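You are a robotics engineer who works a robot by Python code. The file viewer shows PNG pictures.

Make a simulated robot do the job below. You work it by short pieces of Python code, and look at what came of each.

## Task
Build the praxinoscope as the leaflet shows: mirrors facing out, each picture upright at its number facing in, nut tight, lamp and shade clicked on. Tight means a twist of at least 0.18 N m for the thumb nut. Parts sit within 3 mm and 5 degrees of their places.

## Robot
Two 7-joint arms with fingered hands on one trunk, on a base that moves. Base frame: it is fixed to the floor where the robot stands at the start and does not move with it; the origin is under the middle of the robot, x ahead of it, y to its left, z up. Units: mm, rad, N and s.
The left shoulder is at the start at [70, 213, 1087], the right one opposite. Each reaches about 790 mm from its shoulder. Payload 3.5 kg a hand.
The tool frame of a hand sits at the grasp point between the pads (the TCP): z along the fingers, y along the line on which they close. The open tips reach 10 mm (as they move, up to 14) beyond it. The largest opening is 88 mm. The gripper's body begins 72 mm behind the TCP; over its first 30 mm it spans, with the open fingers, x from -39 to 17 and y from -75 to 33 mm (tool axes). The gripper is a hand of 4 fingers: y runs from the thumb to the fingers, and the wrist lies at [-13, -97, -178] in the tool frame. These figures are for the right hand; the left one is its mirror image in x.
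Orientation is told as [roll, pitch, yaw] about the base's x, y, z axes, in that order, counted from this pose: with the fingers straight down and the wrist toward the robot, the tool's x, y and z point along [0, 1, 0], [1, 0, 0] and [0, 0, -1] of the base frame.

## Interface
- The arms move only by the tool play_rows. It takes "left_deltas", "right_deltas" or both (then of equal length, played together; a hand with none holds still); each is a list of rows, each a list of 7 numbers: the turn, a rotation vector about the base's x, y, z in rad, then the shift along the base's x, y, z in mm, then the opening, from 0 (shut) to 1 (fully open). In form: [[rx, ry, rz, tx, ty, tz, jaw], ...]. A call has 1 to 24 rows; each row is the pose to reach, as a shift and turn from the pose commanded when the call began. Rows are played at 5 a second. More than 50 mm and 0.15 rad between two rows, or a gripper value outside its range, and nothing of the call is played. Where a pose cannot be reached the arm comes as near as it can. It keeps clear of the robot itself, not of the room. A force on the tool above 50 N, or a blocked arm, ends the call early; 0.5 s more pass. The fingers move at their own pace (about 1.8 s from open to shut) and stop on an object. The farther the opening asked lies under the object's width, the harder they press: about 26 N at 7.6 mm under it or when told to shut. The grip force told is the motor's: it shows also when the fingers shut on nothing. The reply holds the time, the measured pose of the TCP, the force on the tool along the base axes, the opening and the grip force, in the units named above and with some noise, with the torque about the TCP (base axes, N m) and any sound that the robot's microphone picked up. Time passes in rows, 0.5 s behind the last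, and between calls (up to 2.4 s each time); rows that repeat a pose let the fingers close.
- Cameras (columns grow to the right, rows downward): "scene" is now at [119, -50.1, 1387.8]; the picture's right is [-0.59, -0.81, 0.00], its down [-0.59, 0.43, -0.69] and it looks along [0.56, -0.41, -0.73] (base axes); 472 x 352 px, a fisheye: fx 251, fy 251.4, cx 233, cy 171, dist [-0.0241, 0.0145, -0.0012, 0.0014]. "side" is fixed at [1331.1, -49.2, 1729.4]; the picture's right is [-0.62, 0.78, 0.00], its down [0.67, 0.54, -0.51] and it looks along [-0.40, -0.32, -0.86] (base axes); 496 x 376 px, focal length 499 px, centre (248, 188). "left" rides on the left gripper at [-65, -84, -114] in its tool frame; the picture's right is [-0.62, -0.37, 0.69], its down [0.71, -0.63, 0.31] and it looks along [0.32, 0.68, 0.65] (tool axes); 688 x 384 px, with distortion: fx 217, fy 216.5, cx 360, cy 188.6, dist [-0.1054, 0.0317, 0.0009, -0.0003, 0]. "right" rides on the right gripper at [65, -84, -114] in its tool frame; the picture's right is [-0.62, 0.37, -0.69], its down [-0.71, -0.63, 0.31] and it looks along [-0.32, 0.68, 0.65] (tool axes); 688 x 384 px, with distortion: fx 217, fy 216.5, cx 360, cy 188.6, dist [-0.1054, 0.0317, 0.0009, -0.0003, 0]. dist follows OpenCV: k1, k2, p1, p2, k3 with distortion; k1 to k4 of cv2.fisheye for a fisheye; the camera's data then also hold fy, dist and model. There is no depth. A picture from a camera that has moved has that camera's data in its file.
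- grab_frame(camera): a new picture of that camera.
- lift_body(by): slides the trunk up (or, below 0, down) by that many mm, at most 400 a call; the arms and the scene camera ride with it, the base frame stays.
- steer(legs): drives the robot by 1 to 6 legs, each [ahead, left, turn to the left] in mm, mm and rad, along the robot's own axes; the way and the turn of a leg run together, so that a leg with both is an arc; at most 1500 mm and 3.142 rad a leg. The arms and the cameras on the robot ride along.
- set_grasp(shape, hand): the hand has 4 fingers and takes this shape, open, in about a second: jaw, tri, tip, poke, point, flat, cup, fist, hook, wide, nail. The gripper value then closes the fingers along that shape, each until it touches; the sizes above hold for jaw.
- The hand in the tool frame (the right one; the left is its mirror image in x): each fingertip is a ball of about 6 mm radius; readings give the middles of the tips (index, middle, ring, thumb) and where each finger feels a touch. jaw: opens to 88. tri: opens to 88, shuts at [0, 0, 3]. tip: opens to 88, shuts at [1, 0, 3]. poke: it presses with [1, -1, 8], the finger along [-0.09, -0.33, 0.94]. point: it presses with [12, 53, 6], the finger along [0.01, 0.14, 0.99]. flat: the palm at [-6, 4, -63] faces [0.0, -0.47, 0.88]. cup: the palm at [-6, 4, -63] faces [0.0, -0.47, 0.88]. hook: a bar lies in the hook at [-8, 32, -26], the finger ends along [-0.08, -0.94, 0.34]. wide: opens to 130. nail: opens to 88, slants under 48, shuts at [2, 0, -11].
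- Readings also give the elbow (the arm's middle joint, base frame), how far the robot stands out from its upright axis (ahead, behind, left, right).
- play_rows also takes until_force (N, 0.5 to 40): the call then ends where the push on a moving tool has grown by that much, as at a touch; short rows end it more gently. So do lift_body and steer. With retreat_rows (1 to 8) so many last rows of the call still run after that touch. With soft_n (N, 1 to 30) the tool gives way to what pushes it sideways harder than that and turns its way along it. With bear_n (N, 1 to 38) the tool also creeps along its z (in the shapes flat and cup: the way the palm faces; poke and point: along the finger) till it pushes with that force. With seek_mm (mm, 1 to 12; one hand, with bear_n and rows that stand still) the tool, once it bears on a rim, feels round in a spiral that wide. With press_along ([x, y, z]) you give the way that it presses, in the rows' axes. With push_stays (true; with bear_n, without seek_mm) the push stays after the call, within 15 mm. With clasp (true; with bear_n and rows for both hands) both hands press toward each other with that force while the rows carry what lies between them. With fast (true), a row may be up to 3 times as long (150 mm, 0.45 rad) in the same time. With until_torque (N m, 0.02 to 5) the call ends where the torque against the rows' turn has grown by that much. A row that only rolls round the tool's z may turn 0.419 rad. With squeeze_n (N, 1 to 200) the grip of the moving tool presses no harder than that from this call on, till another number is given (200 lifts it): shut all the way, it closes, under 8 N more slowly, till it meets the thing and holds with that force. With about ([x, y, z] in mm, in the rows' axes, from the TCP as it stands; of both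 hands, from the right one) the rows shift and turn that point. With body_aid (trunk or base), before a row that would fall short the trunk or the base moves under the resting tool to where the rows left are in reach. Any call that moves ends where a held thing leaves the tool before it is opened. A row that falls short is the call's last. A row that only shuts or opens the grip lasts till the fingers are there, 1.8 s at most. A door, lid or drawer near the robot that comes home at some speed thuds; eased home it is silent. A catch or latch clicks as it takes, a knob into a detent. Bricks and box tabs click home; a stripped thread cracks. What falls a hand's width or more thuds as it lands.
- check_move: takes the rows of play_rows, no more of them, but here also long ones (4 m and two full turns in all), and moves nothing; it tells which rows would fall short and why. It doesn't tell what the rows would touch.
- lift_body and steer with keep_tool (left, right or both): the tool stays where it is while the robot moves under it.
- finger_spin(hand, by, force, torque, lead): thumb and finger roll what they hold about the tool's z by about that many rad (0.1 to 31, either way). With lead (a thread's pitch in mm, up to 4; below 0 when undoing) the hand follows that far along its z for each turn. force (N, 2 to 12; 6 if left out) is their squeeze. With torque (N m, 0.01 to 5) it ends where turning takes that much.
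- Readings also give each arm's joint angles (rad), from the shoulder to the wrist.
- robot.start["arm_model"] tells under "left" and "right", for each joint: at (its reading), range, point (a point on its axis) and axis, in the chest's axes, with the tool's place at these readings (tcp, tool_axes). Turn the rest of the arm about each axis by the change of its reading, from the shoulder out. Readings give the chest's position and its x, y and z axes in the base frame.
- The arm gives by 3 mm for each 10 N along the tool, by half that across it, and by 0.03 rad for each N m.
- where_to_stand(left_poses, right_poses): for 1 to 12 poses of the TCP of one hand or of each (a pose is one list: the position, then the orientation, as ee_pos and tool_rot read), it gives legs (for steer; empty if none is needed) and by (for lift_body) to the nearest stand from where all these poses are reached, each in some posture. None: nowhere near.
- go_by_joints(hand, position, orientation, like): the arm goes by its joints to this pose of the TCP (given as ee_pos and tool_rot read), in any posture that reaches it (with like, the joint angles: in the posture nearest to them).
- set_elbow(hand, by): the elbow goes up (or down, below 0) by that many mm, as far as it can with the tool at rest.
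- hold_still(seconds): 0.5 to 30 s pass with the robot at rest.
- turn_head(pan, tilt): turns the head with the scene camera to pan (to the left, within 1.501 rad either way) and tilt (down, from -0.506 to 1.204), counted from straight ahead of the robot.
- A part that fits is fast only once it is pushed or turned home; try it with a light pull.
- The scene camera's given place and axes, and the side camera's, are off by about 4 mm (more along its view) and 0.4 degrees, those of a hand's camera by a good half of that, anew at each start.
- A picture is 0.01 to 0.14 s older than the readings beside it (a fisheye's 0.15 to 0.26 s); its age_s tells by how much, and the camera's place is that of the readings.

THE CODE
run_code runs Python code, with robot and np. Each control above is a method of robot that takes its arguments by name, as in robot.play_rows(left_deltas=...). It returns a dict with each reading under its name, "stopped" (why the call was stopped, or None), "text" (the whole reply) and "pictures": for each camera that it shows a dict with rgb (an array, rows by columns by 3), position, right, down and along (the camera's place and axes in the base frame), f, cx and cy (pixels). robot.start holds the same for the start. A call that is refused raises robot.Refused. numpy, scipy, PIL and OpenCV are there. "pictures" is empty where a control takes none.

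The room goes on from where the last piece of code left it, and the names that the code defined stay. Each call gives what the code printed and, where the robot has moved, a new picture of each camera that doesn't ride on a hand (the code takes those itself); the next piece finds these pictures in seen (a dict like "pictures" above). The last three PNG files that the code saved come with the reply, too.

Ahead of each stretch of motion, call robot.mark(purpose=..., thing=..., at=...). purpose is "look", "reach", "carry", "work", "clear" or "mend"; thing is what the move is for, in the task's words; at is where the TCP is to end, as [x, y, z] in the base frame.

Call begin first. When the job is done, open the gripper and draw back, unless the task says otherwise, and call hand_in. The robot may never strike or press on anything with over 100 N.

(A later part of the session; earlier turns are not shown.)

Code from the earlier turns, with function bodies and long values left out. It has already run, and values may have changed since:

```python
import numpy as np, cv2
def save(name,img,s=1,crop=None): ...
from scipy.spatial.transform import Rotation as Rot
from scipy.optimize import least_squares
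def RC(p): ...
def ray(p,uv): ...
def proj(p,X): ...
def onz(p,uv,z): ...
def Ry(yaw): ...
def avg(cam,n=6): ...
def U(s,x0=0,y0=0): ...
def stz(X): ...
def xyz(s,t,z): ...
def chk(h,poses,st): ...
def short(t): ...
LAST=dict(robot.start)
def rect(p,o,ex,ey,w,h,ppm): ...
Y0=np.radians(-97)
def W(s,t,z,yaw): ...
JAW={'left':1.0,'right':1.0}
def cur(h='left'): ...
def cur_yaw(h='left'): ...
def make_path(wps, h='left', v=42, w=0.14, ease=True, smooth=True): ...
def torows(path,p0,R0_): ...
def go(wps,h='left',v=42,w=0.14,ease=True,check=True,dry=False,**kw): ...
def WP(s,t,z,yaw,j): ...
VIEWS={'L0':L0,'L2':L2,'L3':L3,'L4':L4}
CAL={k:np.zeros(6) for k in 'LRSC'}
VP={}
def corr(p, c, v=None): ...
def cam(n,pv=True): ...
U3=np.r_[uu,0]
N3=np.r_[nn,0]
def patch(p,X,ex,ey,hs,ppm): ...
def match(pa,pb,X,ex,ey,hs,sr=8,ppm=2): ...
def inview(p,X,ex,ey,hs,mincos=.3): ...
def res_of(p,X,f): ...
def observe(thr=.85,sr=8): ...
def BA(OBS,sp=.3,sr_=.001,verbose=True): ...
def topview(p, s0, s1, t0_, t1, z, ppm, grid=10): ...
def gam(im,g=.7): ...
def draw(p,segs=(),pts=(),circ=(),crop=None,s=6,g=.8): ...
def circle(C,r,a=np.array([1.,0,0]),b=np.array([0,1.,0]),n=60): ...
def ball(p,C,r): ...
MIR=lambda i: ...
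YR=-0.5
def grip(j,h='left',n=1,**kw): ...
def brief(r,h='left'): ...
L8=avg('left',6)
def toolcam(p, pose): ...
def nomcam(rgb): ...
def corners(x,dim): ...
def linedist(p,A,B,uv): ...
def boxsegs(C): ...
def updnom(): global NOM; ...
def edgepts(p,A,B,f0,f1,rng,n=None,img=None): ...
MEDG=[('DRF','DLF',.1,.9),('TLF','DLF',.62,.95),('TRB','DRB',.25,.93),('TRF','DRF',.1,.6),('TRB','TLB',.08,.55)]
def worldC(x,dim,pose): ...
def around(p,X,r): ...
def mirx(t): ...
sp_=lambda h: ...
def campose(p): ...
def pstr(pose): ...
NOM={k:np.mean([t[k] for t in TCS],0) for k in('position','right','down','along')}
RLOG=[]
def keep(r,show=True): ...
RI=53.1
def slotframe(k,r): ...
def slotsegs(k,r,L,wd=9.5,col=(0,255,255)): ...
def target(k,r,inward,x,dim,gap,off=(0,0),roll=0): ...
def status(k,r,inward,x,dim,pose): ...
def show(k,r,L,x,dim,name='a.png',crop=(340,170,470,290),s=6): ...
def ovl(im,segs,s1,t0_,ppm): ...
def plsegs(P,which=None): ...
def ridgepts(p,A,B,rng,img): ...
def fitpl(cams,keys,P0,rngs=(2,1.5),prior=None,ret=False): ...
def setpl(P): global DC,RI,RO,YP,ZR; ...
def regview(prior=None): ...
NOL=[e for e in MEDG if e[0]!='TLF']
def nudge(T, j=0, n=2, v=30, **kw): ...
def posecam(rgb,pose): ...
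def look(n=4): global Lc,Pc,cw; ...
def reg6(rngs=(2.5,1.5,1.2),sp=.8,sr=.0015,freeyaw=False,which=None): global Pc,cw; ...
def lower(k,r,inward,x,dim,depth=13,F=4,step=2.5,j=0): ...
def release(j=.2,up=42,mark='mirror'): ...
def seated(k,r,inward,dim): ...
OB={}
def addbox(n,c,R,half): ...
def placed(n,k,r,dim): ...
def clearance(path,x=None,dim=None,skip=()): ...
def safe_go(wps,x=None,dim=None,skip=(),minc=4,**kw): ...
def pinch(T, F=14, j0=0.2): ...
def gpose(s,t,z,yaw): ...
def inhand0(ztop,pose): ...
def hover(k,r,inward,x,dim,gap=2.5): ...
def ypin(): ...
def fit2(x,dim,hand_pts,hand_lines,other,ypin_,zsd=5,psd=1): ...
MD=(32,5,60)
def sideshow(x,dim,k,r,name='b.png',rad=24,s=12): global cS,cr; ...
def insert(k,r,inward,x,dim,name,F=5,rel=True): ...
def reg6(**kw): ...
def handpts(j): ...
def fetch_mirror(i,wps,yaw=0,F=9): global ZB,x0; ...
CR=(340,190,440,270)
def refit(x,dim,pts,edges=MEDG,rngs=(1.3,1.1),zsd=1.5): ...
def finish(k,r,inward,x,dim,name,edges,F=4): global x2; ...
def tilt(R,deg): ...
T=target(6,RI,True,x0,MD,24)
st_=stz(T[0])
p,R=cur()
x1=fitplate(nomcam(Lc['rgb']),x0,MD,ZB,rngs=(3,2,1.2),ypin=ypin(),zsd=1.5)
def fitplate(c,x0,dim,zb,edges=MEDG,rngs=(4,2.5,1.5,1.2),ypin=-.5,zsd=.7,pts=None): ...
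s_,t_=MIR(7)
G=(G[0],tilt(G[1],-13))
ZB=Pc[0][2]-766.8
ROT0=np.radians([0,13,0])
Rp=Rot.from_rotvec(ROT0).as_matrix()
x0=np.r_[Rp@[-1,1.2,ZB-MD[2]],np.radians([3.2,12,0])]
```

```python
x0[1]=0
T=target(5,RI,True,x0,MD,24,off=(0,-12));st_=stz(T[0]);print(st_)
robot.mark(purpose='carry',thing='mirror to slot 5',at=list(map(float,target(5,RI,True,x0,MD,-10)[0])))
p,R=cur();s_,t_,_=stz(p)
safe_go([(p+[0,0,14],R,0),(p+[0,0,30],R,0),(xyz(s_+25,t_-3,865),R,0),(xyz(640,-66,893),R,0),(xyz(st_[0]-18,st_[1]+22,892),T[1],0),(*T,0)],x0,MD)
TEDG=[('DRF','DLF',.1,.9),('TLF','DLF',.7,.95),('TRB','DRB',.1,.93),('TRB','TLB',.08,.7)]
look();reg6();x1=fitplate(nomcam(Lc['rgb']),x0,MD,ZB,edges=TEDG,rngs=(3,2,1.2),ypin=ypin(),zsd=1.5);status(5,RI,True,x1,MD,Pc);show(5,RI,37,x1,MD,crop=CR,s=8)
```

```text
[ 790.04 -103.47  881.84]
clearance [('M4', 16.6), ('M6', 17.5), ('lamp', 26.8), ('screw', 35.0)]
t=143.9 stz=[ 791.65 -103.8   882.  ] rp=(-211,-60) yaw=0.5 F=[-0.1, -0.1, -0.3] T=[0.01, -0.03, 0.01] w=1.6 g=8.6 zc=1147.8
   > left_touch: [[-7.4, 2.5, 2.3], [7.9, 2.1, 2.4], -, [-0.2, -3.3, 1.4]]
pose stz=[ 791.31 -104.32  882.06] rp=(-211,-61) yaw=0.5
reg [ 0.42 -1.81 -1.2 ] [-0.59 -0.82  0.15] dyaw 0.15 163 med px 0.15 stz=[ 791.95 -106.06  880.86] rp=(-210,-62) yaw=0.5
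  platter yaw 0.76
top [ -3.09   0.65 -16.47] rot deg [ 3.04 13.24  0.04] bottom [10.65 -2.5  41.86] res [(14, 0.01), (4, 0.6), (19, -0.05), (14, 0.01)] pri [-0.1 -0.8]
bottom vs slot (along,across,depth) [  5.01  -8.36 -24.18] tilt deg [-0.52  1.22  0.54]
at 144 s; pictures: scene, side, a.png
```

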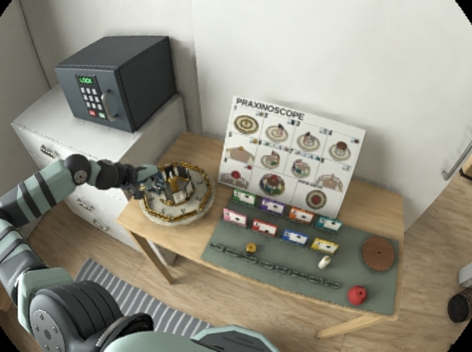

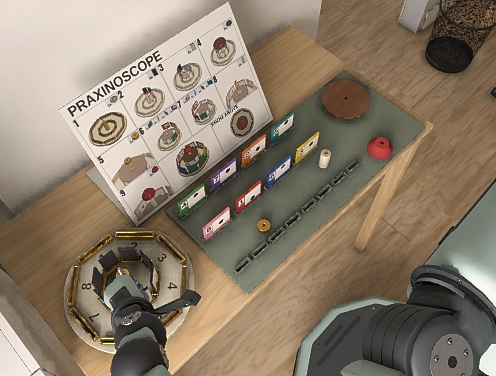

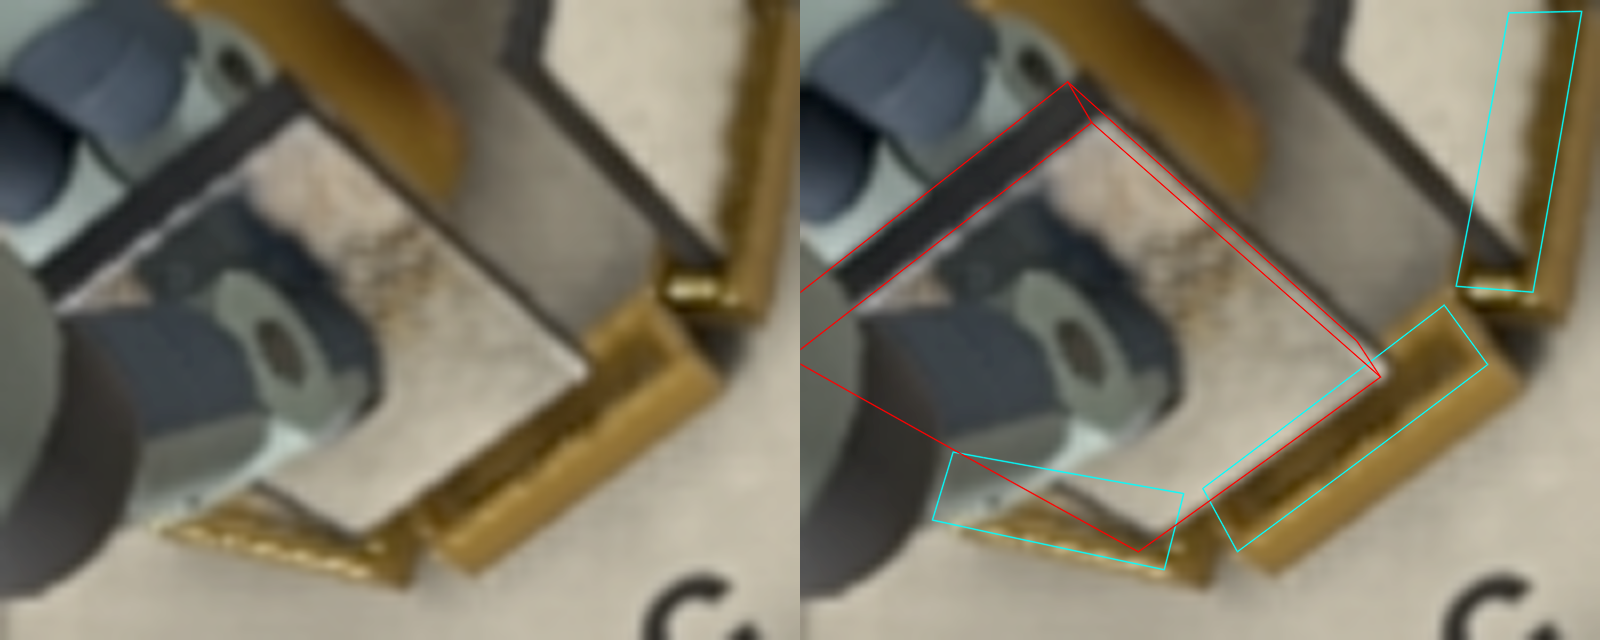

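```python
TEDG=[('DRF','DLF',.1,.9),('TLF','DLF',.75,.95),('TRF','DRF',.1,.93),('TRB','TLB',.08,.7)]
x1=refit(x0,MD,{'TRB':(280,72),'TRF':(303,114),'DRF':(592,370),'DLF':(357,537)},edges=TEDG);status(5,RI,True,x1,MD,Pc)
finish(5,RI,True,x1,MD,'mirror in slot 5',TEDG)
```

```text
top [ -4.14   0.9  -15.91] rot deg [ 3.23 13.05  0.59] bottom [ 9.42 -2.37 42.45] res [(14, -0.01), (3, -1.21), (19, 0.02), (14, 0.03)] pri [-0.5 -0.6]
bottom vs slot (along,across,depth) [  3.68  -8.22 -23.86] tilt deg [-0.39  1.05  1.11]
t=144.8 stz=[ 787.75 -112.23  861.2 ] rp=(-228,-55) yaw=2.1 F=[0.0, 0.8, -0.6] T=[-0.01, 0.01, 0.0] w=1.6 g=8.7 zc=1147.8
   > left_touch: [[-7.6, 2.1, 2.5], [8.6, 1.4, 3.1], -, [-0.3, -2.5, 2.1]]
pose stz=[ 788.63 -112.77  861.54] rp=(-228,-55) yaw=2.1
reg [-0.08 -2.23 -1.58] [-0.43 -1.08  0.03] dyaw 0.06 169 med px 0.21 stz=[ 788.82 -114.99  859.96] rp=(-227,-56) yaw=2.1
  platter yaw 0.82
top [ -4.11   1.04 -15.74] rot deg [ 3.28 12.98  0.65] bottom [ 9.38 -2.29 42.63] res [(14, -0.03), (4, -1.12), (19, 0.01), (14, -0.0)] pri [-0.5 -0.5]
bottom vs slot (along,across,depth) [-0.23  0.42 -2.96] tilt deg [-0.05  0.08 -0.29]
bottom vs slot (along,across,depth) [-0.32  0.52 -2.8 ] tilt deg [-0.01  0.02 -0.23]
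STOPPED: stopped in row 8 (left hand): the force on the tool changed by as much as was asked; the commanded pose now lies on the row's line, as far along as the tool got
t=147.0 stz=[ 788.12 -113.6   847.2 ] rp=(-230,-54) yaw=1.4 F=[-0.4, 0.1, 0.4] T=[-0.04, -0.04, -0.01] w=1.6 g=9.1 zc=1147.8
   > left_touch: [[-7.4, 1.8, 3.7], [7.7, 2.2, 3.4], [25.9, 13.0, -24.3], [0.3, -3.2, 1.3]]
   > stopped in row 8 (left hand): the force on the tool changed by as much as was asked; the commanded pose now lies on the row's line, as far along as the tool got
pose stz=[ 788.07 -113.9   847.31] rp=(-229,-56) yaw=1.4
reg [ 0.79 -1.28 -1.23] [-0.06 -0.75  0.17] dyaw 0.02 163 med px 0.18 stz=[ 789.01 -115.07  846.08] rp=(-228,-56) yaw=1.4
  platter yaw 0.84
bottom vs slot (along,across,depth) [-0.14  0.55 11.  ] tilt deg [-0.03 -0.04  0.38]
t=149.4 stz=[ 789.14 -113.68  888.2 ] rp=(-232,-54) yaw=1.5 F=[-0.7, -0.4, -0.4] T=[0.0, 0.03, -0.03] w=17.0 g=0.0 zc=1147.8
pose stz=[ 788.63 -113.09  888.27] rp=(-231,-55) yaw=1.5
reg [ 0.47 -1.45 -1.26] [-0.53 -0.97  0.12] dyaw -0.01 162 med px 0.16 stz=[ 789.28 -114.47  887.01] rp=(-230,-56) yaw=1.5
  platter yaw 0.82
at 149 s; pictures: scene, side, a.png
```

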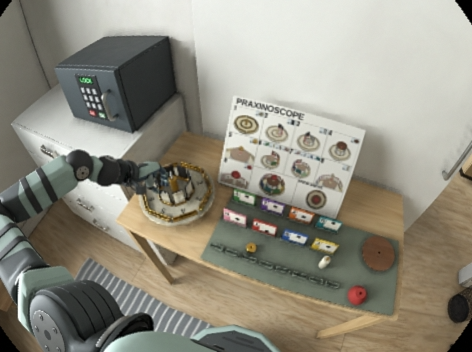

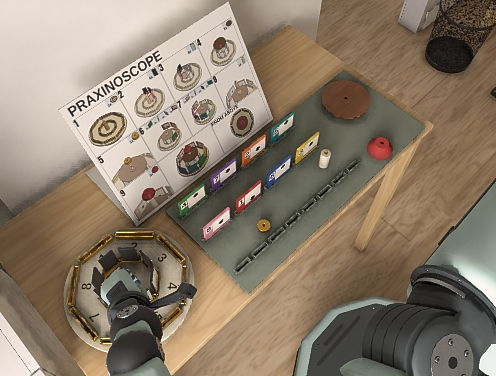

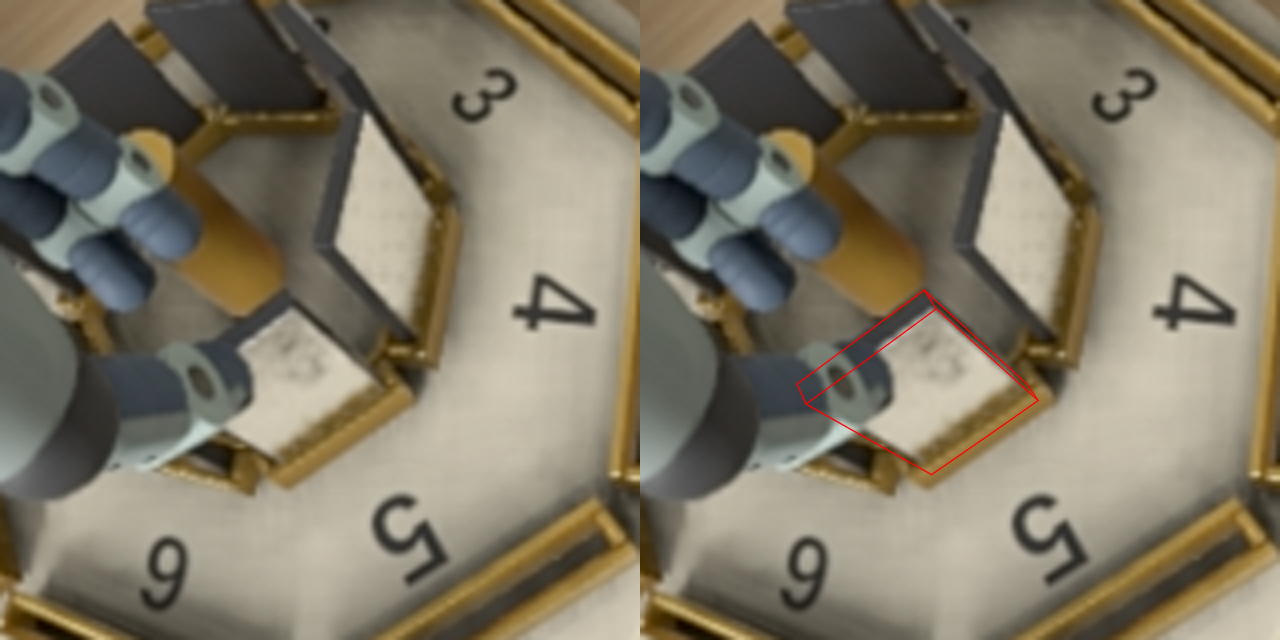

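```python
def circpts(p,C,r,rng,n=48,ang=None,a=U3,b=N3):
    img=p['rgb'].astype(np.float32);out=[]
    for t in (np.linspace(0,2*np.pi,n,endpoint=False) if ang is None else ang):
        A=C+r*(np.cos(t)*a+np.sin(t)*b);d=-np.sin(t)*a+np.cos(t)*b;uv=proj(p,A)
        if not(5<uv[0]<img.shape[1]-6 and 5<uv[1]<img.shape[0]-6) or (A-p['position'])@p['along']/np.linalg.norm(A-p['position'])<.45:continue
        e=edgepts(p,A,A+d,0,0,rng,n=1,img=img)
        if e:out.append(e[0])
    return np.array(out)
def fitdisc(cams,x,rngs=(3,2,1.5),pri=None):
    # x: s,t,ztop,r,thickness ; near side silhouette is the lower edge
    x=np.array(x,float)
    for rng in rngs:
        E=[]
        for c in cams:
            d=stz(c['position'])[:2]-x[:2];a0=np.arctan2(d[1],d[0]);lim=np.arccos(min(1,x[3]/np.linalg.norm(d)))
            for near,ang in((1,a0+np.linspace(-lim,lim,18)*.85),(0,a0+np.linspace(lim+.2,2*np.pi-lim-.2,28))):
                e=circpts(c,xyz(x[0],x[1],x[2]-near*x[4]),x[3],rng,ang=ang)
                if len(e)>1:E.append((c,near,e))
        def f(x):
            r=[]
            for c,near,e in E:
                P=stz(onz(c,e,x[2]-near*x[4]));r.append((np.linalg.norm(P[:,:2]-x[:2],axis=1)-x[3])/np.linalg.norm(P-stz(c['position']),axis=1)*c['f'])
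            r=np.concatenate(r)/.4;return np.r_[np.sign(r)*np.sqrt(np.log1p(r*r)),pri(x) if pri else []]
        s=least_squares(f,x);x=s.x
    print('disc',x,'sd',np.sqrt(np.diag(np.linalg.pinv(s.jac.T@s.jac))),len(s.fun),np.median(np.abs(s.fun)).round(2));return x
LID=fitdisc([cam(n) for n in('L0','L2','L3','L4','R0','R2','S0','C0','C2')],[111.8,-186,784.6,60,4])
ims=[]
for n,X,r_,s_ in(('L5',xyz(150,-150,780),45,6),('R2',xyz(112,-186,784),45,6),('L4',xyz(112,-186,784),45,6)):
    c=cam(n);u_,v_=np.round(proj(c,X)).astype(int);v_=max(v_,r_);ims.append(draw(c,circ=[circle(xyz(*LID[:3]),LID[3])],crop=(u_-r_,v_-r_,u_+r_,v_+r_),s=s_*.95,g=.6))
save('a.png',np.hstack(ims))
save('b.png',np.hstack([draw(cam(n),crop=around(cam(n),X,r_),s=500/2/r_,g=.7) for n,X,r_ in(('L4',xyz(501,-86,778),20),('L0',xyz(501,-86,778),12),('L5',xyz(289,-104,795),32))]))
```

```text
disc [ 111.06 -185.44  784.39   59.68    2.71] sd [0.09 0.11 0.25 0.15 0.58] 317 0.46
at 149 s; pictures: a.png, b.png
```

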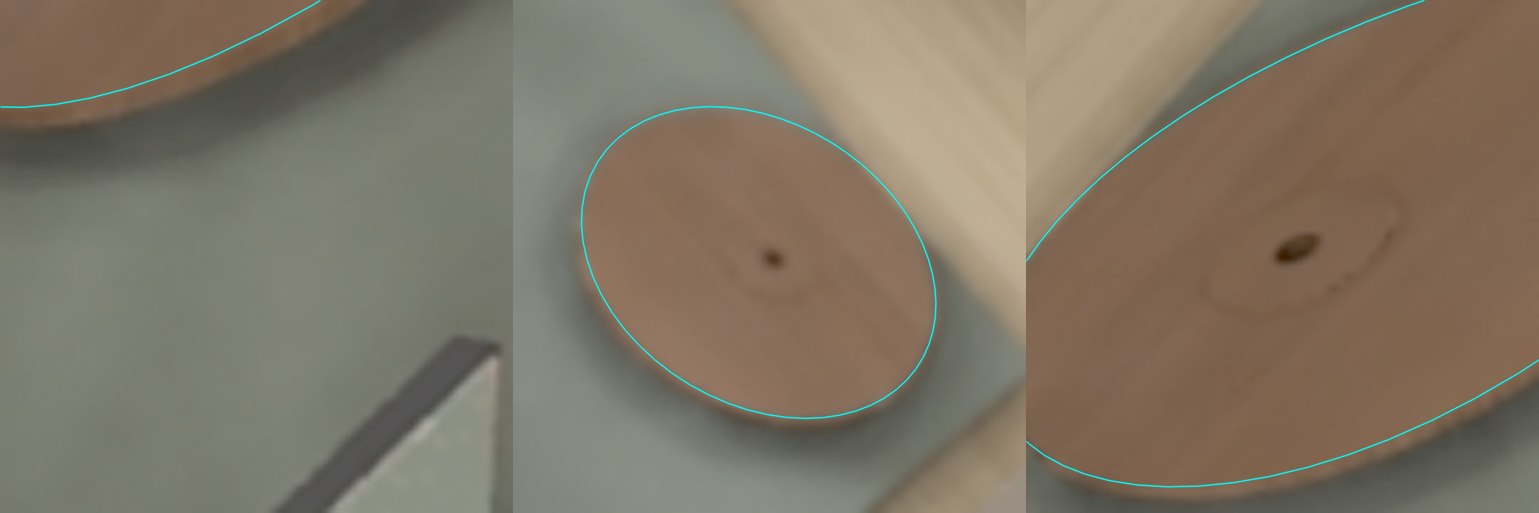

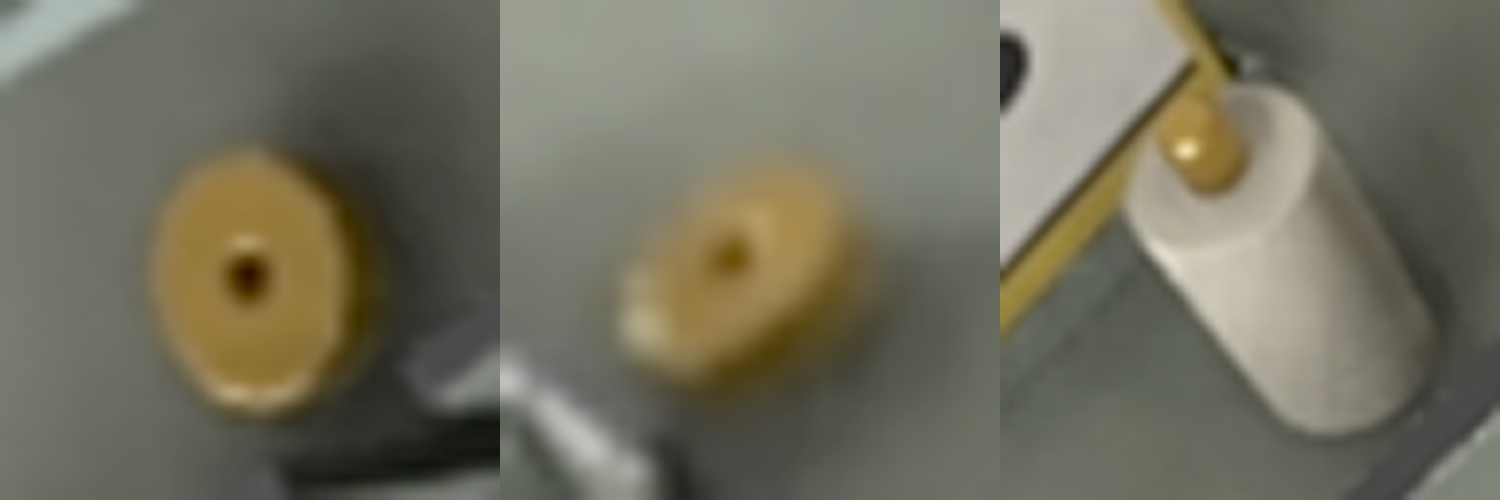

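```python
for ds,dt in((110,0),(150,0),(190,0),(150,-30),(190,-30)):
    Wd=lambda s,t,z,y:W(s-ds,t-dt,z,y)
    out=[]
    for y0,y1 in((0,60),(0,90),(30,75)):
        P=[Wd(111,-185,850,y0),Wd(111,-185,772,y0),Wd(111,-185,880,y0),Wd(450,-150,920,(y0+y1)/2),Wd(789,-167,920,y1),Wd(789,-167,852,y1)]
        out.append(short(chk('right',P,LAST)))
    P=[Wd(600,-80,900,0),Wd(501,-86,850,0),Wd(501,-86,778,0),Wd(501,-86,860,0),Wd(789,-167,920,-60),Wd(789,-167,880,-60)]
    print(ds,dt,out,'| left nut',short(chk('left',P,LAST)))
```

```text
110 0 ["row 5, 6 (row 5: the arm would meet the robot's body", "row 5, 6 (row 5: the arm would meet the robot's body", "row 5, 6 (row 5: the arm would meet the robot's body"] | left nut ok
150 0 ['ok', "row 5 (row 5: the arm would meet the robot's body", 'ok'] | left nut ok
190 0 ['ok', 'ok', 'ok'] | left nut ok
150 -30 ['ok', 'ok', 'ok'] | left nut ok
190 -30 ['ok', 'ok', 'ok'] | left nut ok
at 149 s; pictures: scene, side
```

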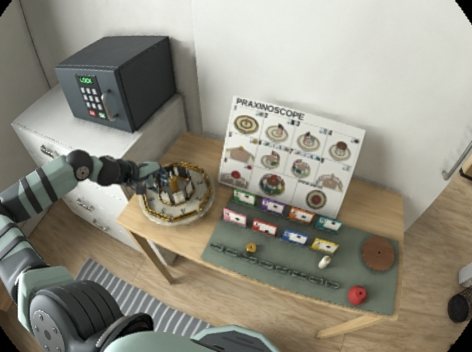

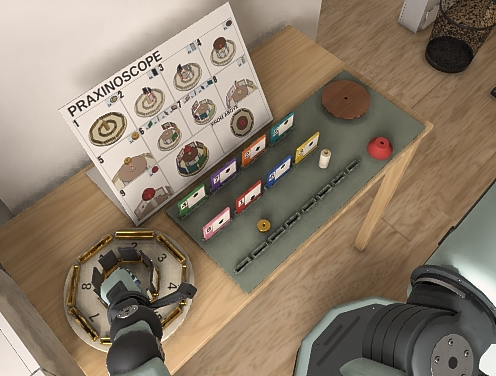

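```python
ROT0=np.zeros(3)
robot.mark(purpose='clear',thing='mirror ring',at=list(map(float,xyz(752,-40,1000))))
p,R=cur()
safe_go([(p+[0,0,25]+10*N3,R,.2),WP(752,-40,1000,-50,.3)])
def drive_to(s,t,hd=0,**kw):
    x,y,h=LAST['robot x, y, heading'];d=xyz(s,t,0)[:2]-[x,y]
    a=d@[np.cos(h),np.sin(h)];l=d@[-np.sin(h),np.cos(h)]
    r=keep(robot.steer(legs=[[float(a),float(l),float(hd)]],**kw),False);print('base',stz(np.r_[r['robot x, y, heading'][:2],0]),np.degrees(r['robot x, y, heading'][2])+97);return r
robot.mark(purpose='reach',thing='lid',at=list(map(float,xyz(111,-185,772))))
drive_to(592,322)
r=keep(robot.set_grasp(shape='wide',hand='right'),False);brief(r,'left');brief(r,'right');print(r['right_fingertips'])
S3=avg('side');save('a.png',S3['rgb'],8,(55,220,205,360))
look();save('b.png',Lc['rgb'],2)
```

```text
clearance [('M5', 23.0), ('M6', 27.3), ('screw', 27.7), ('M4', 28.1)]
t=151.7 stz=[ 751.5   -40.21 1001.4 ] rp=(3,4) yaw=-50.0 F=[-0.6, 0.6, -0.1] T=[0.0, 0.0, -0.02] w=25.1 g=0.1 zc=1147.8
base [592.78 325.27   0.  ] 1.4306397721786936
t=154.6 stz=[ 934.32  -52.12 1000.9 ] rp=(5,4) yaw=-49.7 F=[0.2, 0.3, 0.4] T=[-0.01, 0.01, -0.01] w=25.1 g=0.0 zc=1147.6
t=154.6 stz=[ 148.28  -15.34 1111.8 ] rp=(0,1) yaw=1.5 F=[-0.2, 0.0, 0.7] T=[0.01, -0.01, -0.01] w=126.9 g=0.0 zc=1147.6
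[[5.2, 69.1, -11.1], [-8.5, 69.5, -9.0], [-23.5, 69.7, -12.2], [0.1, -70.2, -11.4]]
pose stz=[ 934.32  -52.59 1000.94] rp=(5,3) yaw=-49.8
at 155 s; pictures: scene, side, a.png, b.png
```

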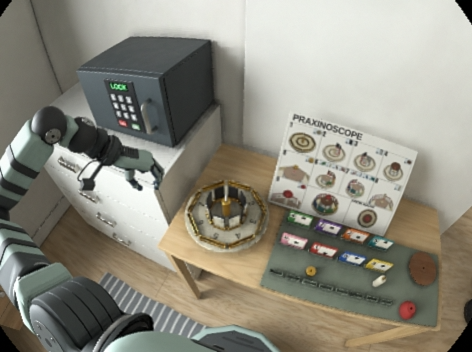

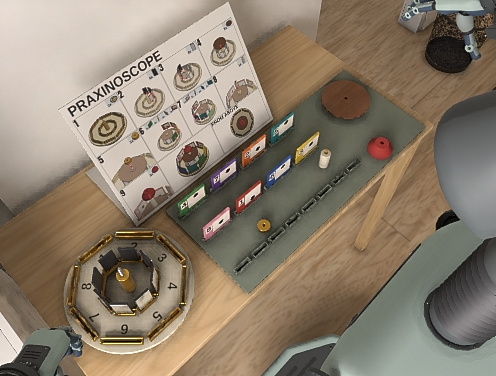

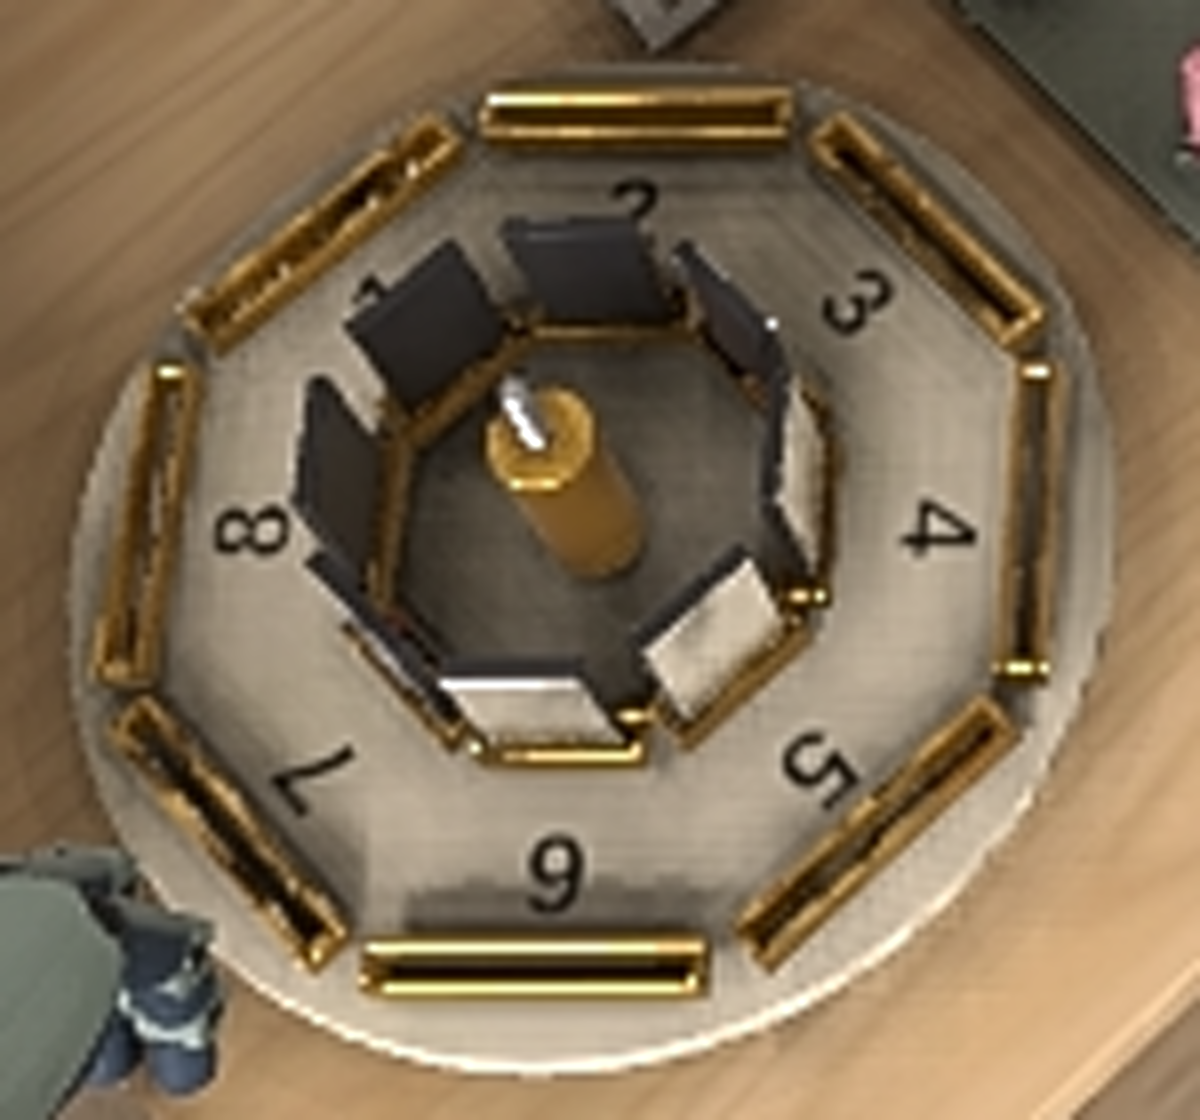

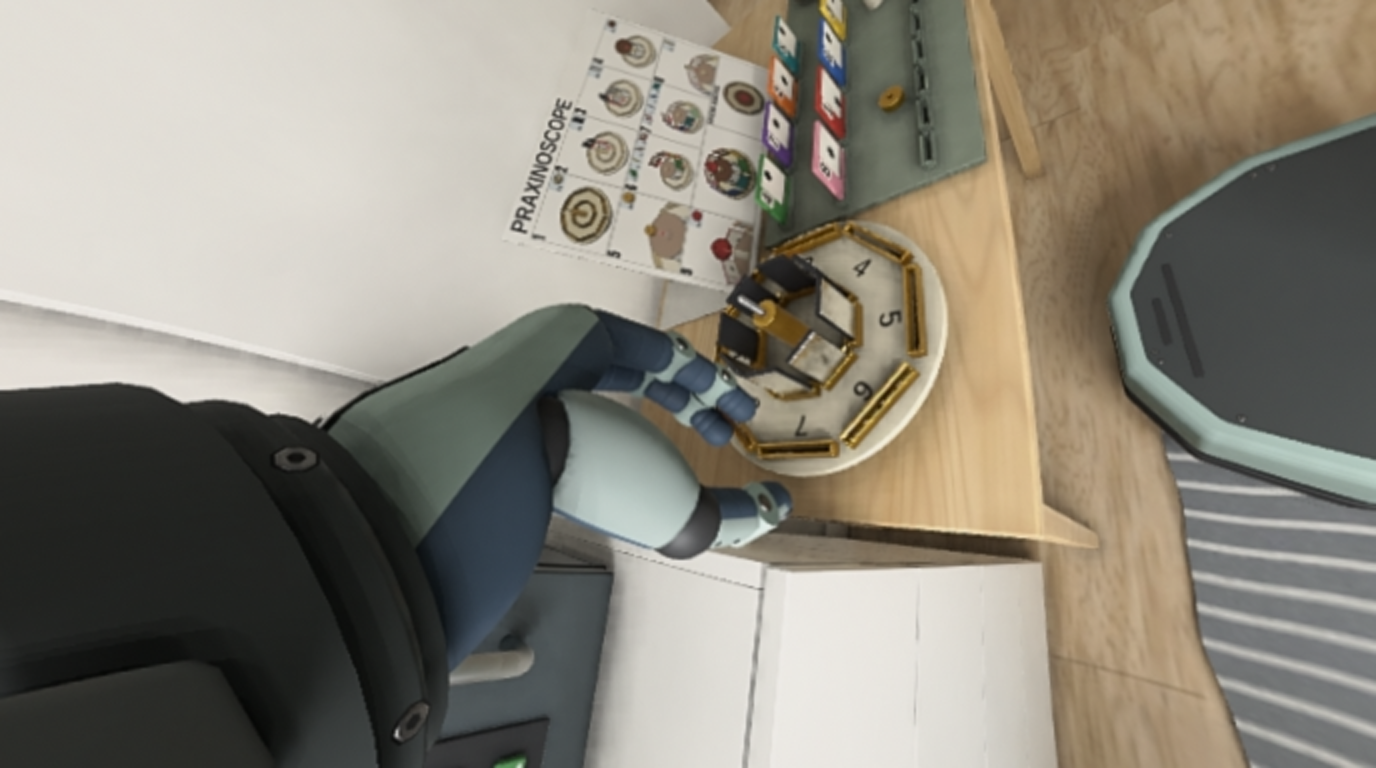

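```python
A_=[l[4] for l in RLOG];print(np.mean([a['position'] for a in A_],0),np.std([a['position'] for a in A_],0),NOM['position'],np.mean([a['along'] for a in A_],0)*1e3,NOM['along']*1e3)
NOM={k:np.mean([t[k] for t in A_],0) for k in('position','right','down','along')}
NOMS={'left':NOM,'right':mirx(NOM)};HAND='left'
def campose(p,h=None):
    N=NOMS[h or HAND];R=RC(p).T@RC(N);return np.array(p['position'])-R@N['position'],R
def posecam(rgb,pose,h=None):
    h=h or HAND;N=NOMS[h];q=dict(L8);q['rgb']=rgb;q['position']=pose[0]+pose[1]@N['position']
    for k in('right','down','along'):q[k]=pose[1]@N[k]
    return corr(q,CAL[h[0].upper()])
def nomcam(rgb):return posecam(rgb,(np.zeros(3),np.eye(3)))
def look(n=4):
    global Lc,Pc,cw
    Lc=avg(HAND,n);a=campose(Lc);b=cur(HAND)
    Pc=((a[0]+b[0])/2,Rot.from_matrix([a[1],b[1]]).mean().as_matrix());cw=posecam(Lc['rgb'],Pc);print('pose',pstr(Pc));return Lc
def nudge(T,j=0,n=2,v=30,**kw):
    p,R=cur(HAND);dp=T[0]-Pc[0];dR=T[1]@Pc[1].T
    return go([(p+dp,dR@R,j)],h=HAND,v=v,ease=False,check=False,**kw)
HAND='right'
Rg=Ry(Y0+np.radians(20));LC=np.array([-3.5,0,0])
G=(xyz(LID[0],LID[1],771)-Rg@LC,Rg)
go([(G[0]+[0,0,120]+15*N3,Rg,1),(G[0]+[0,0,34],Rg,1)],h='right')
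look(6);VIEWS['R3']=Lc
save('a.png',draw(cw,circ=[circle(xyz(*LID[:3]),LID[3]),circle(xyz(*LID[:3]),3.5)]+[ball(cw,Pc[0]+Pc[1]@np.array(t),6) for t in LAST['right_fingertips']],crop=(180,90,480,384),s=4))
```

```text
[ -64.39  -83.65 -114.01] [1.   0.95 0.87] [ -64.02  -84.03 -113.66] [324.29 683.72 653.73] [323.7  683.14 654.65]
t=157.7 stz=[ 115.52 -185.91  806.1 ] rp=(0,1) yaw=19.9 F=[0.4, -0.7, 0.7] T=[0.03, 0.03, 0.02] w=129.4 g=0.2 zc=1147.0
pose stz=[ 115.58 -185.85  807.05] rp=(-0,1) yaw=19.9
at 158 s; pictures: scene, side, a.png
```

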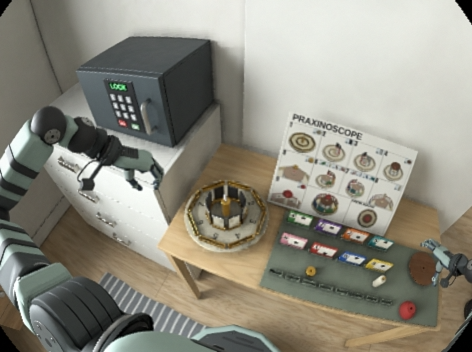

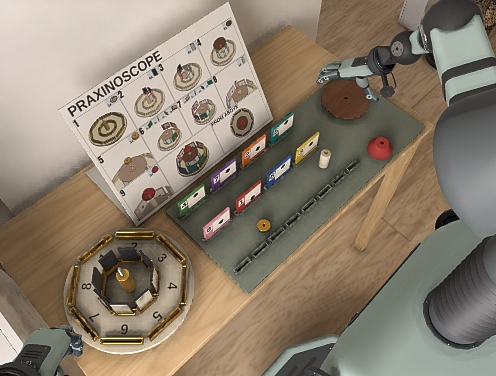

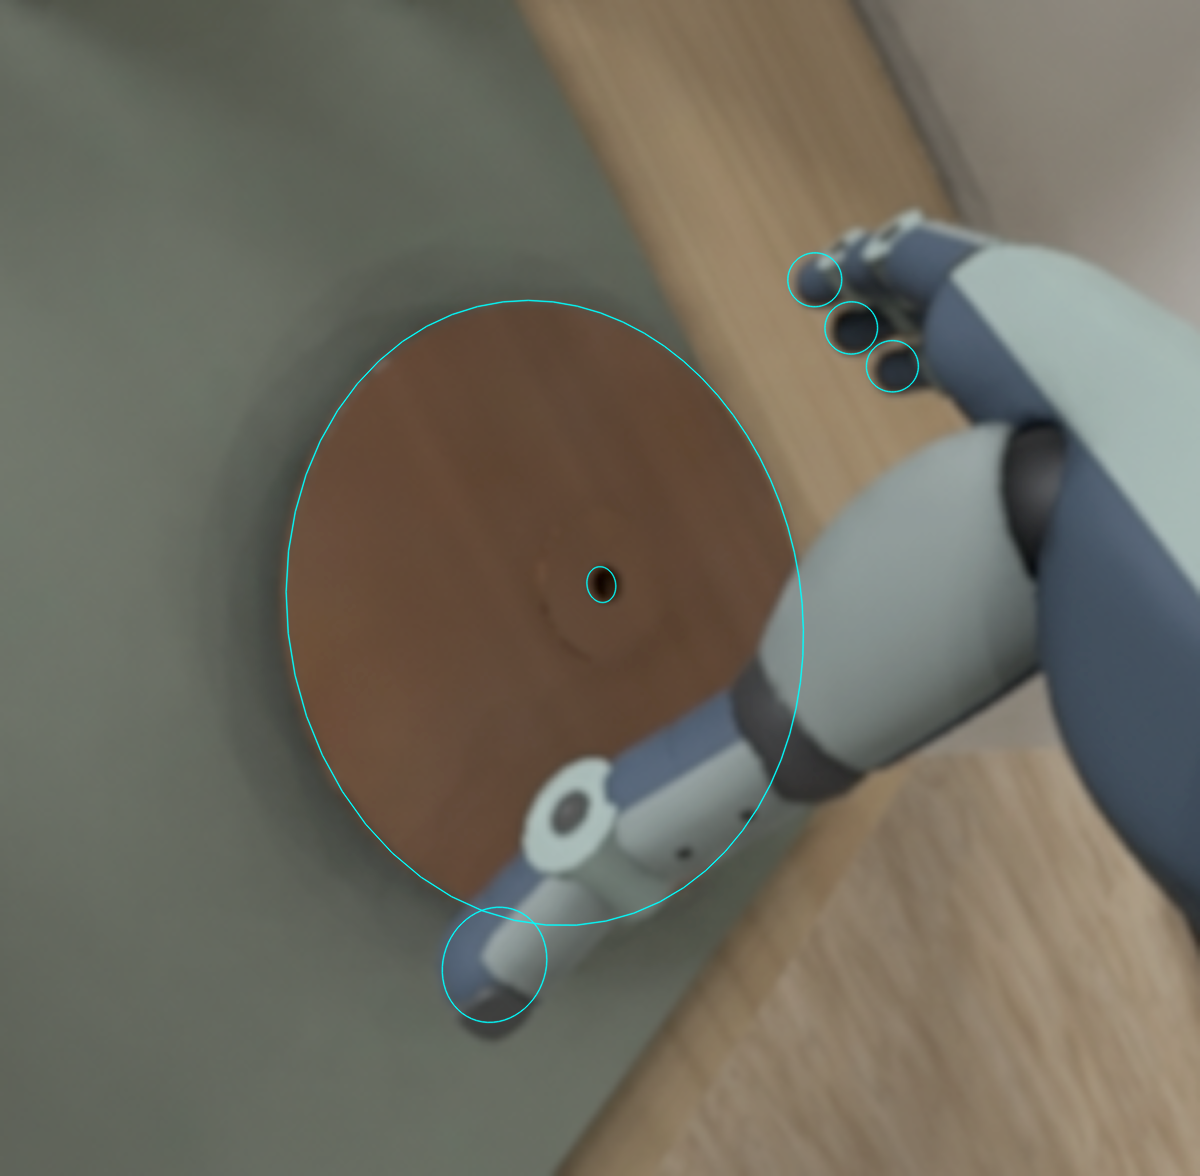

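```python
c=nomcam(Lc['rgb']);u4=U(4,180,90)
def onx(uv,x):d=ray(c,uv);return c['position']+d*(x-c['position'][0])/d[0]
print('thumb IP',onx(u4(570,812),7),'MCP',onx(u4(780,735),3),'tip',LAST['right_fingertips'])
print('index DIP',onx(u4(848,240),11),'PIP',onx(u4(892,234),12))
cC=corr(avg('scene'),CAL['C']);cS=corr(avg('side'),CAL['S'],VP['S0'])
ims=[]
for cc in(cS,cC):
    im=gam(rect(toolcam(cc,Pc),[0,-90,-90],[0,1,0],[0,0,1],180,130,4.3)).copy()
    for y in range(-80,90,10):
        for z in range(-80,40,10):cv2.circle(im,(int((y+90)*4.3),int((z+90)*4.3)),1,(0,255,255),-1)
    ims.append(im);print(toolcam(cc,Pc)['position'])
save('a.png',np.hstack(ims))
```

```text
thumb IP [  7.   -55.09 -24.15] MCP [  3.   -43.29 -48.73] tip [[5.5, 70.7, -11.2], [-9.2, 71.2, -10.7], [-22.7, 71.6, -13.0], [0.0, -70.7, -13.2]]
index DIP [ 11.    67.72 -25.84] PIP [ 12.    55.93 -41.09]
[ 833.3  -132.63 -928.16]
[ 604.5  -181.05 -632.8 ]
at 158 s; pictures: a.png
```

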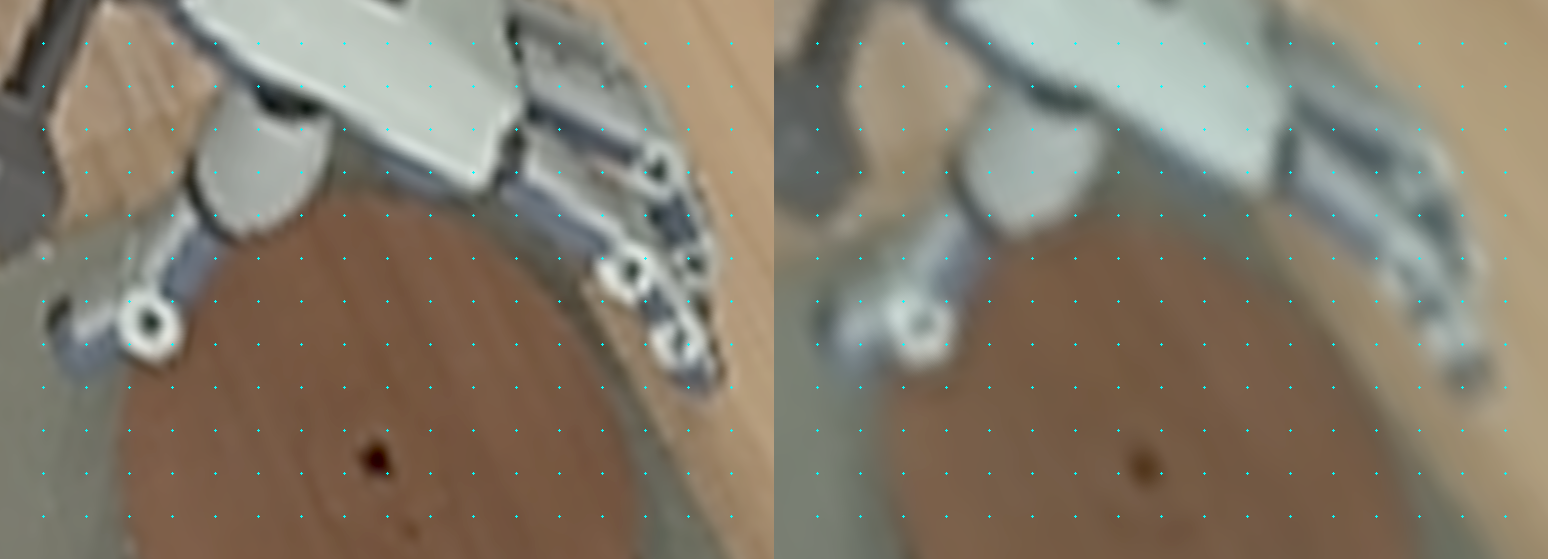

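```python
LC=np.array([-3,2,0]);G=(xyz(LID[0],LID[1],772)-Rg@LC,Rg)
p,R=cur('right');dp=G[0]-Pc[0]
rows=[[0,0,0,float(dp[0]*f),float(dp[1]*f),float(dp[2]*g),1] for f,g in((.6,.25),(1,.5),(1,.68),(1,.82),(1,.92),(1,1))]
r=keep(robot.play_rows(right_deltas=rows,until_force=2.5),False);brief(r,'right');print(r['right_fingertips'])
look(4);print('lid centre in tool',Pc[1].T@(xyz(*LID[:3])-Pc[0]))
save('a.png',draw(cw,circ=[circle(xyz(*LID[:3]),LID[3]),circle(xyz(*LID[:3]),3.5)]+[ball(cw,Pc[0]+Pc[1]@np.array(t),6) for t in LAST['right_fingertips']],crop=(230,90,480,384),s=3))
```

```text
t=159.6 stz=[ 111.7  -180.23  770.7 ] rp=(0,1) yaw=19.9 F=[-0.5, 0.0, 0.0] T=[-0.02, 0.0, 0.03] w=129.4 g=0.2 zc=1147.0
[[5.5, 70.7, -11.2], [-9.2, 71.2, -10.7], [-22.7, 71.6, -13.0], [0.0, -70.7, -13.2]]
pose stz=[ 111.97 -180.55  771.41] rp=(-0,2) yaw=19.9
lid centre in tool [ -2.52   4.27 -12.98]
at 160 s; pictures: scene, side, a.png
```

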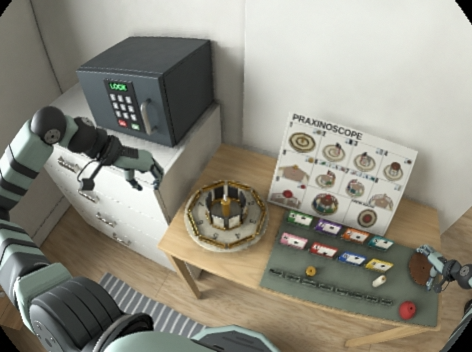

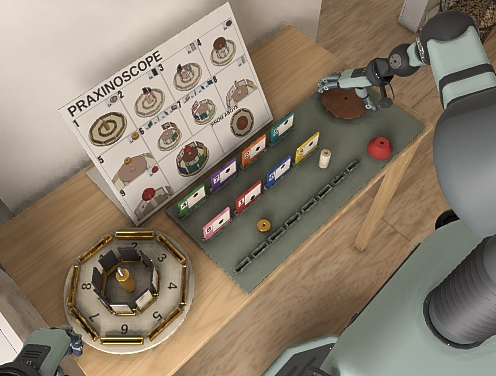

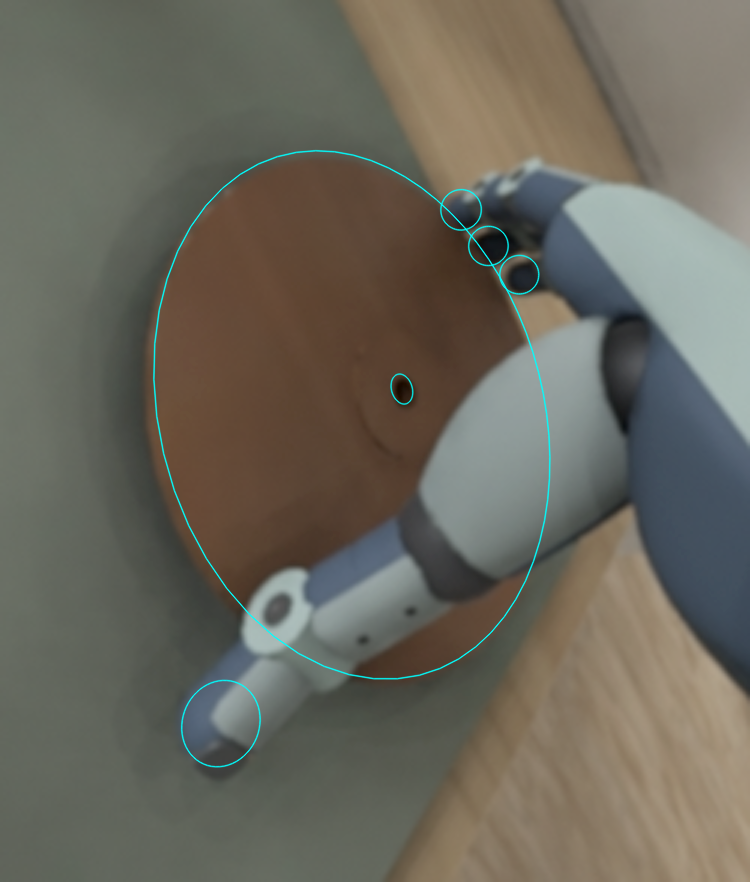

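```python
d=Pc[1]@np.array([0,1.2,0]);a=[0,0,0,*map(float,d)]
r=keep(robot.play_rows(right_deltas=[a+[0.97],a+[0]],squeeze_n=4),False);JAW['right']=0;brief(r,'right');print(r['right_fingertips'])
look(4)
save('a.png',draw(cw,circ=[circle(xyz(*LID[:3]),LID[3]),circle(xyz(*LID[:3]),3.5)]+[ball(cw,Pc[0]+Pc[1]@np.array(t),6) for t in LAST['right_fingertips']],crop=(230,90,480,384),s=3))
```

```text
t=160.9 stz=[ 113.85 -183.8   771.7 ] rp=(0,-1) yaw=19.9 F=[-0.3, -1.2, 2.5] T=[-0.14, -0.02, -0.03] w=121.3 g=0.0 zc=1147.0
   > right_touch: [-, [-7.7, 64.1, 3.8], -, -]
[[4.8, 67.5, -10.3], [-9.2, 61.2, -1.8], [-22.6, 59.8, -6.8], [0.6, -70.3, -12.0]]
pose stz=[ 113.68 -183.36  771.89] rp=(-0,-1) yaw=19.9
at 161 s; pictures: scene, side, a.png
```

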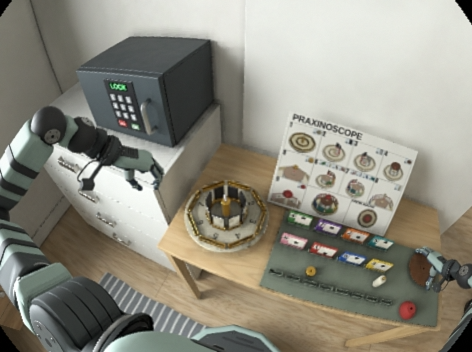

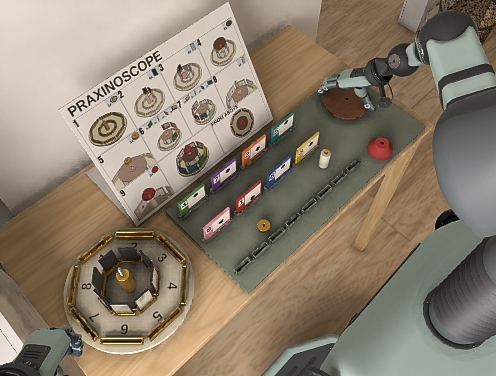

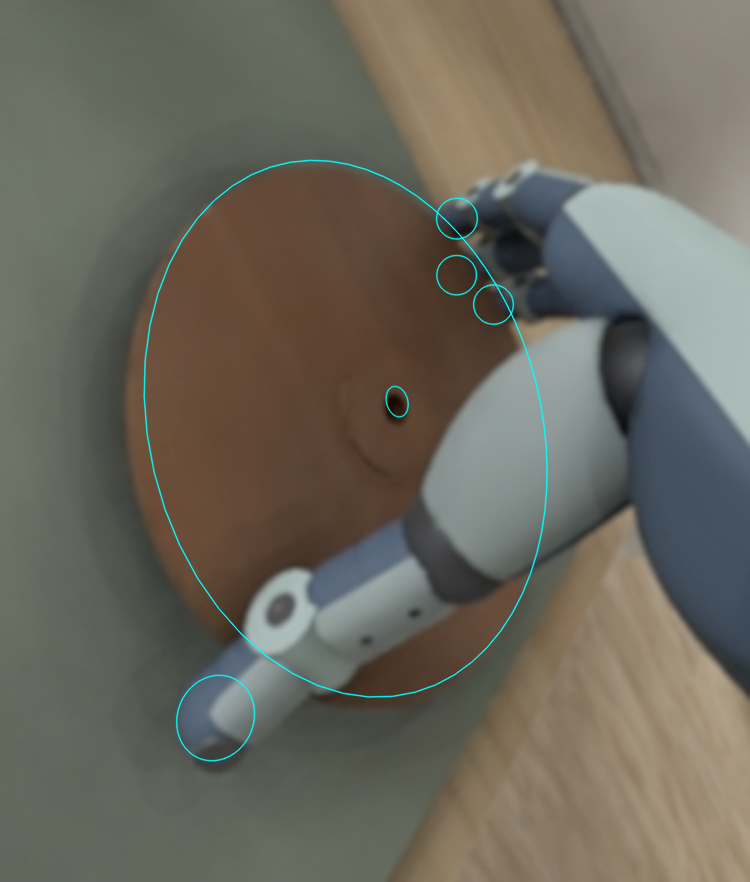

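```python
r=keep(robot.play_rows(right_deltas=[[0,0,0,0,0,2.5,0]]*4,squeeze_n=4),False);brief(r,'right');print(r['right_fingertips'])
look(4)
def lidshow(C=None,R=None):
    C=xyz(*LID[:3]) if C is None else C;a,b=(U3,N3) if R is None else (R[:,0],R[:,1])
    save('a.png',draw(cw,circ=[circle(C,LID[3],a,b),circle(C,3.5,a,b)]+[ball(cw,Pc[0]+Pc[1]@np.array(t),6) for t in LAST['right_fingertips']],crop=(230,110,480,384),s=3))
lidshow()
```

```text
t=161.9 stz=[ 113.7  -183.41  774.1 ] rp=(0,-3) yaw=20.0 F=[0.8, -0.8, 1.8] T=[-0.03, -0.01, 0.03] w=117.2 g=3.7 zc=1147.0
   > left_mean force: [-0.17, 0.11, 0.18]
   > right_mean force: [0.19, -0.93, 3.22]
   > right_touch: [-, [-8.1, 57.0, 5.7], -, [-0.5, -62.2, -6.8]]
[[5.4, 63.8, -8.7], [-9.8, 54.9, 1.2], [-22.6, 61.1, -6.6], [0.4, -66.6, -9.8]]
pose stz=[ 113.55 -182.88  774.68] rp=(-0,-2) yaw=20.0
at 162 s; pictures: scene, side, a.png
```

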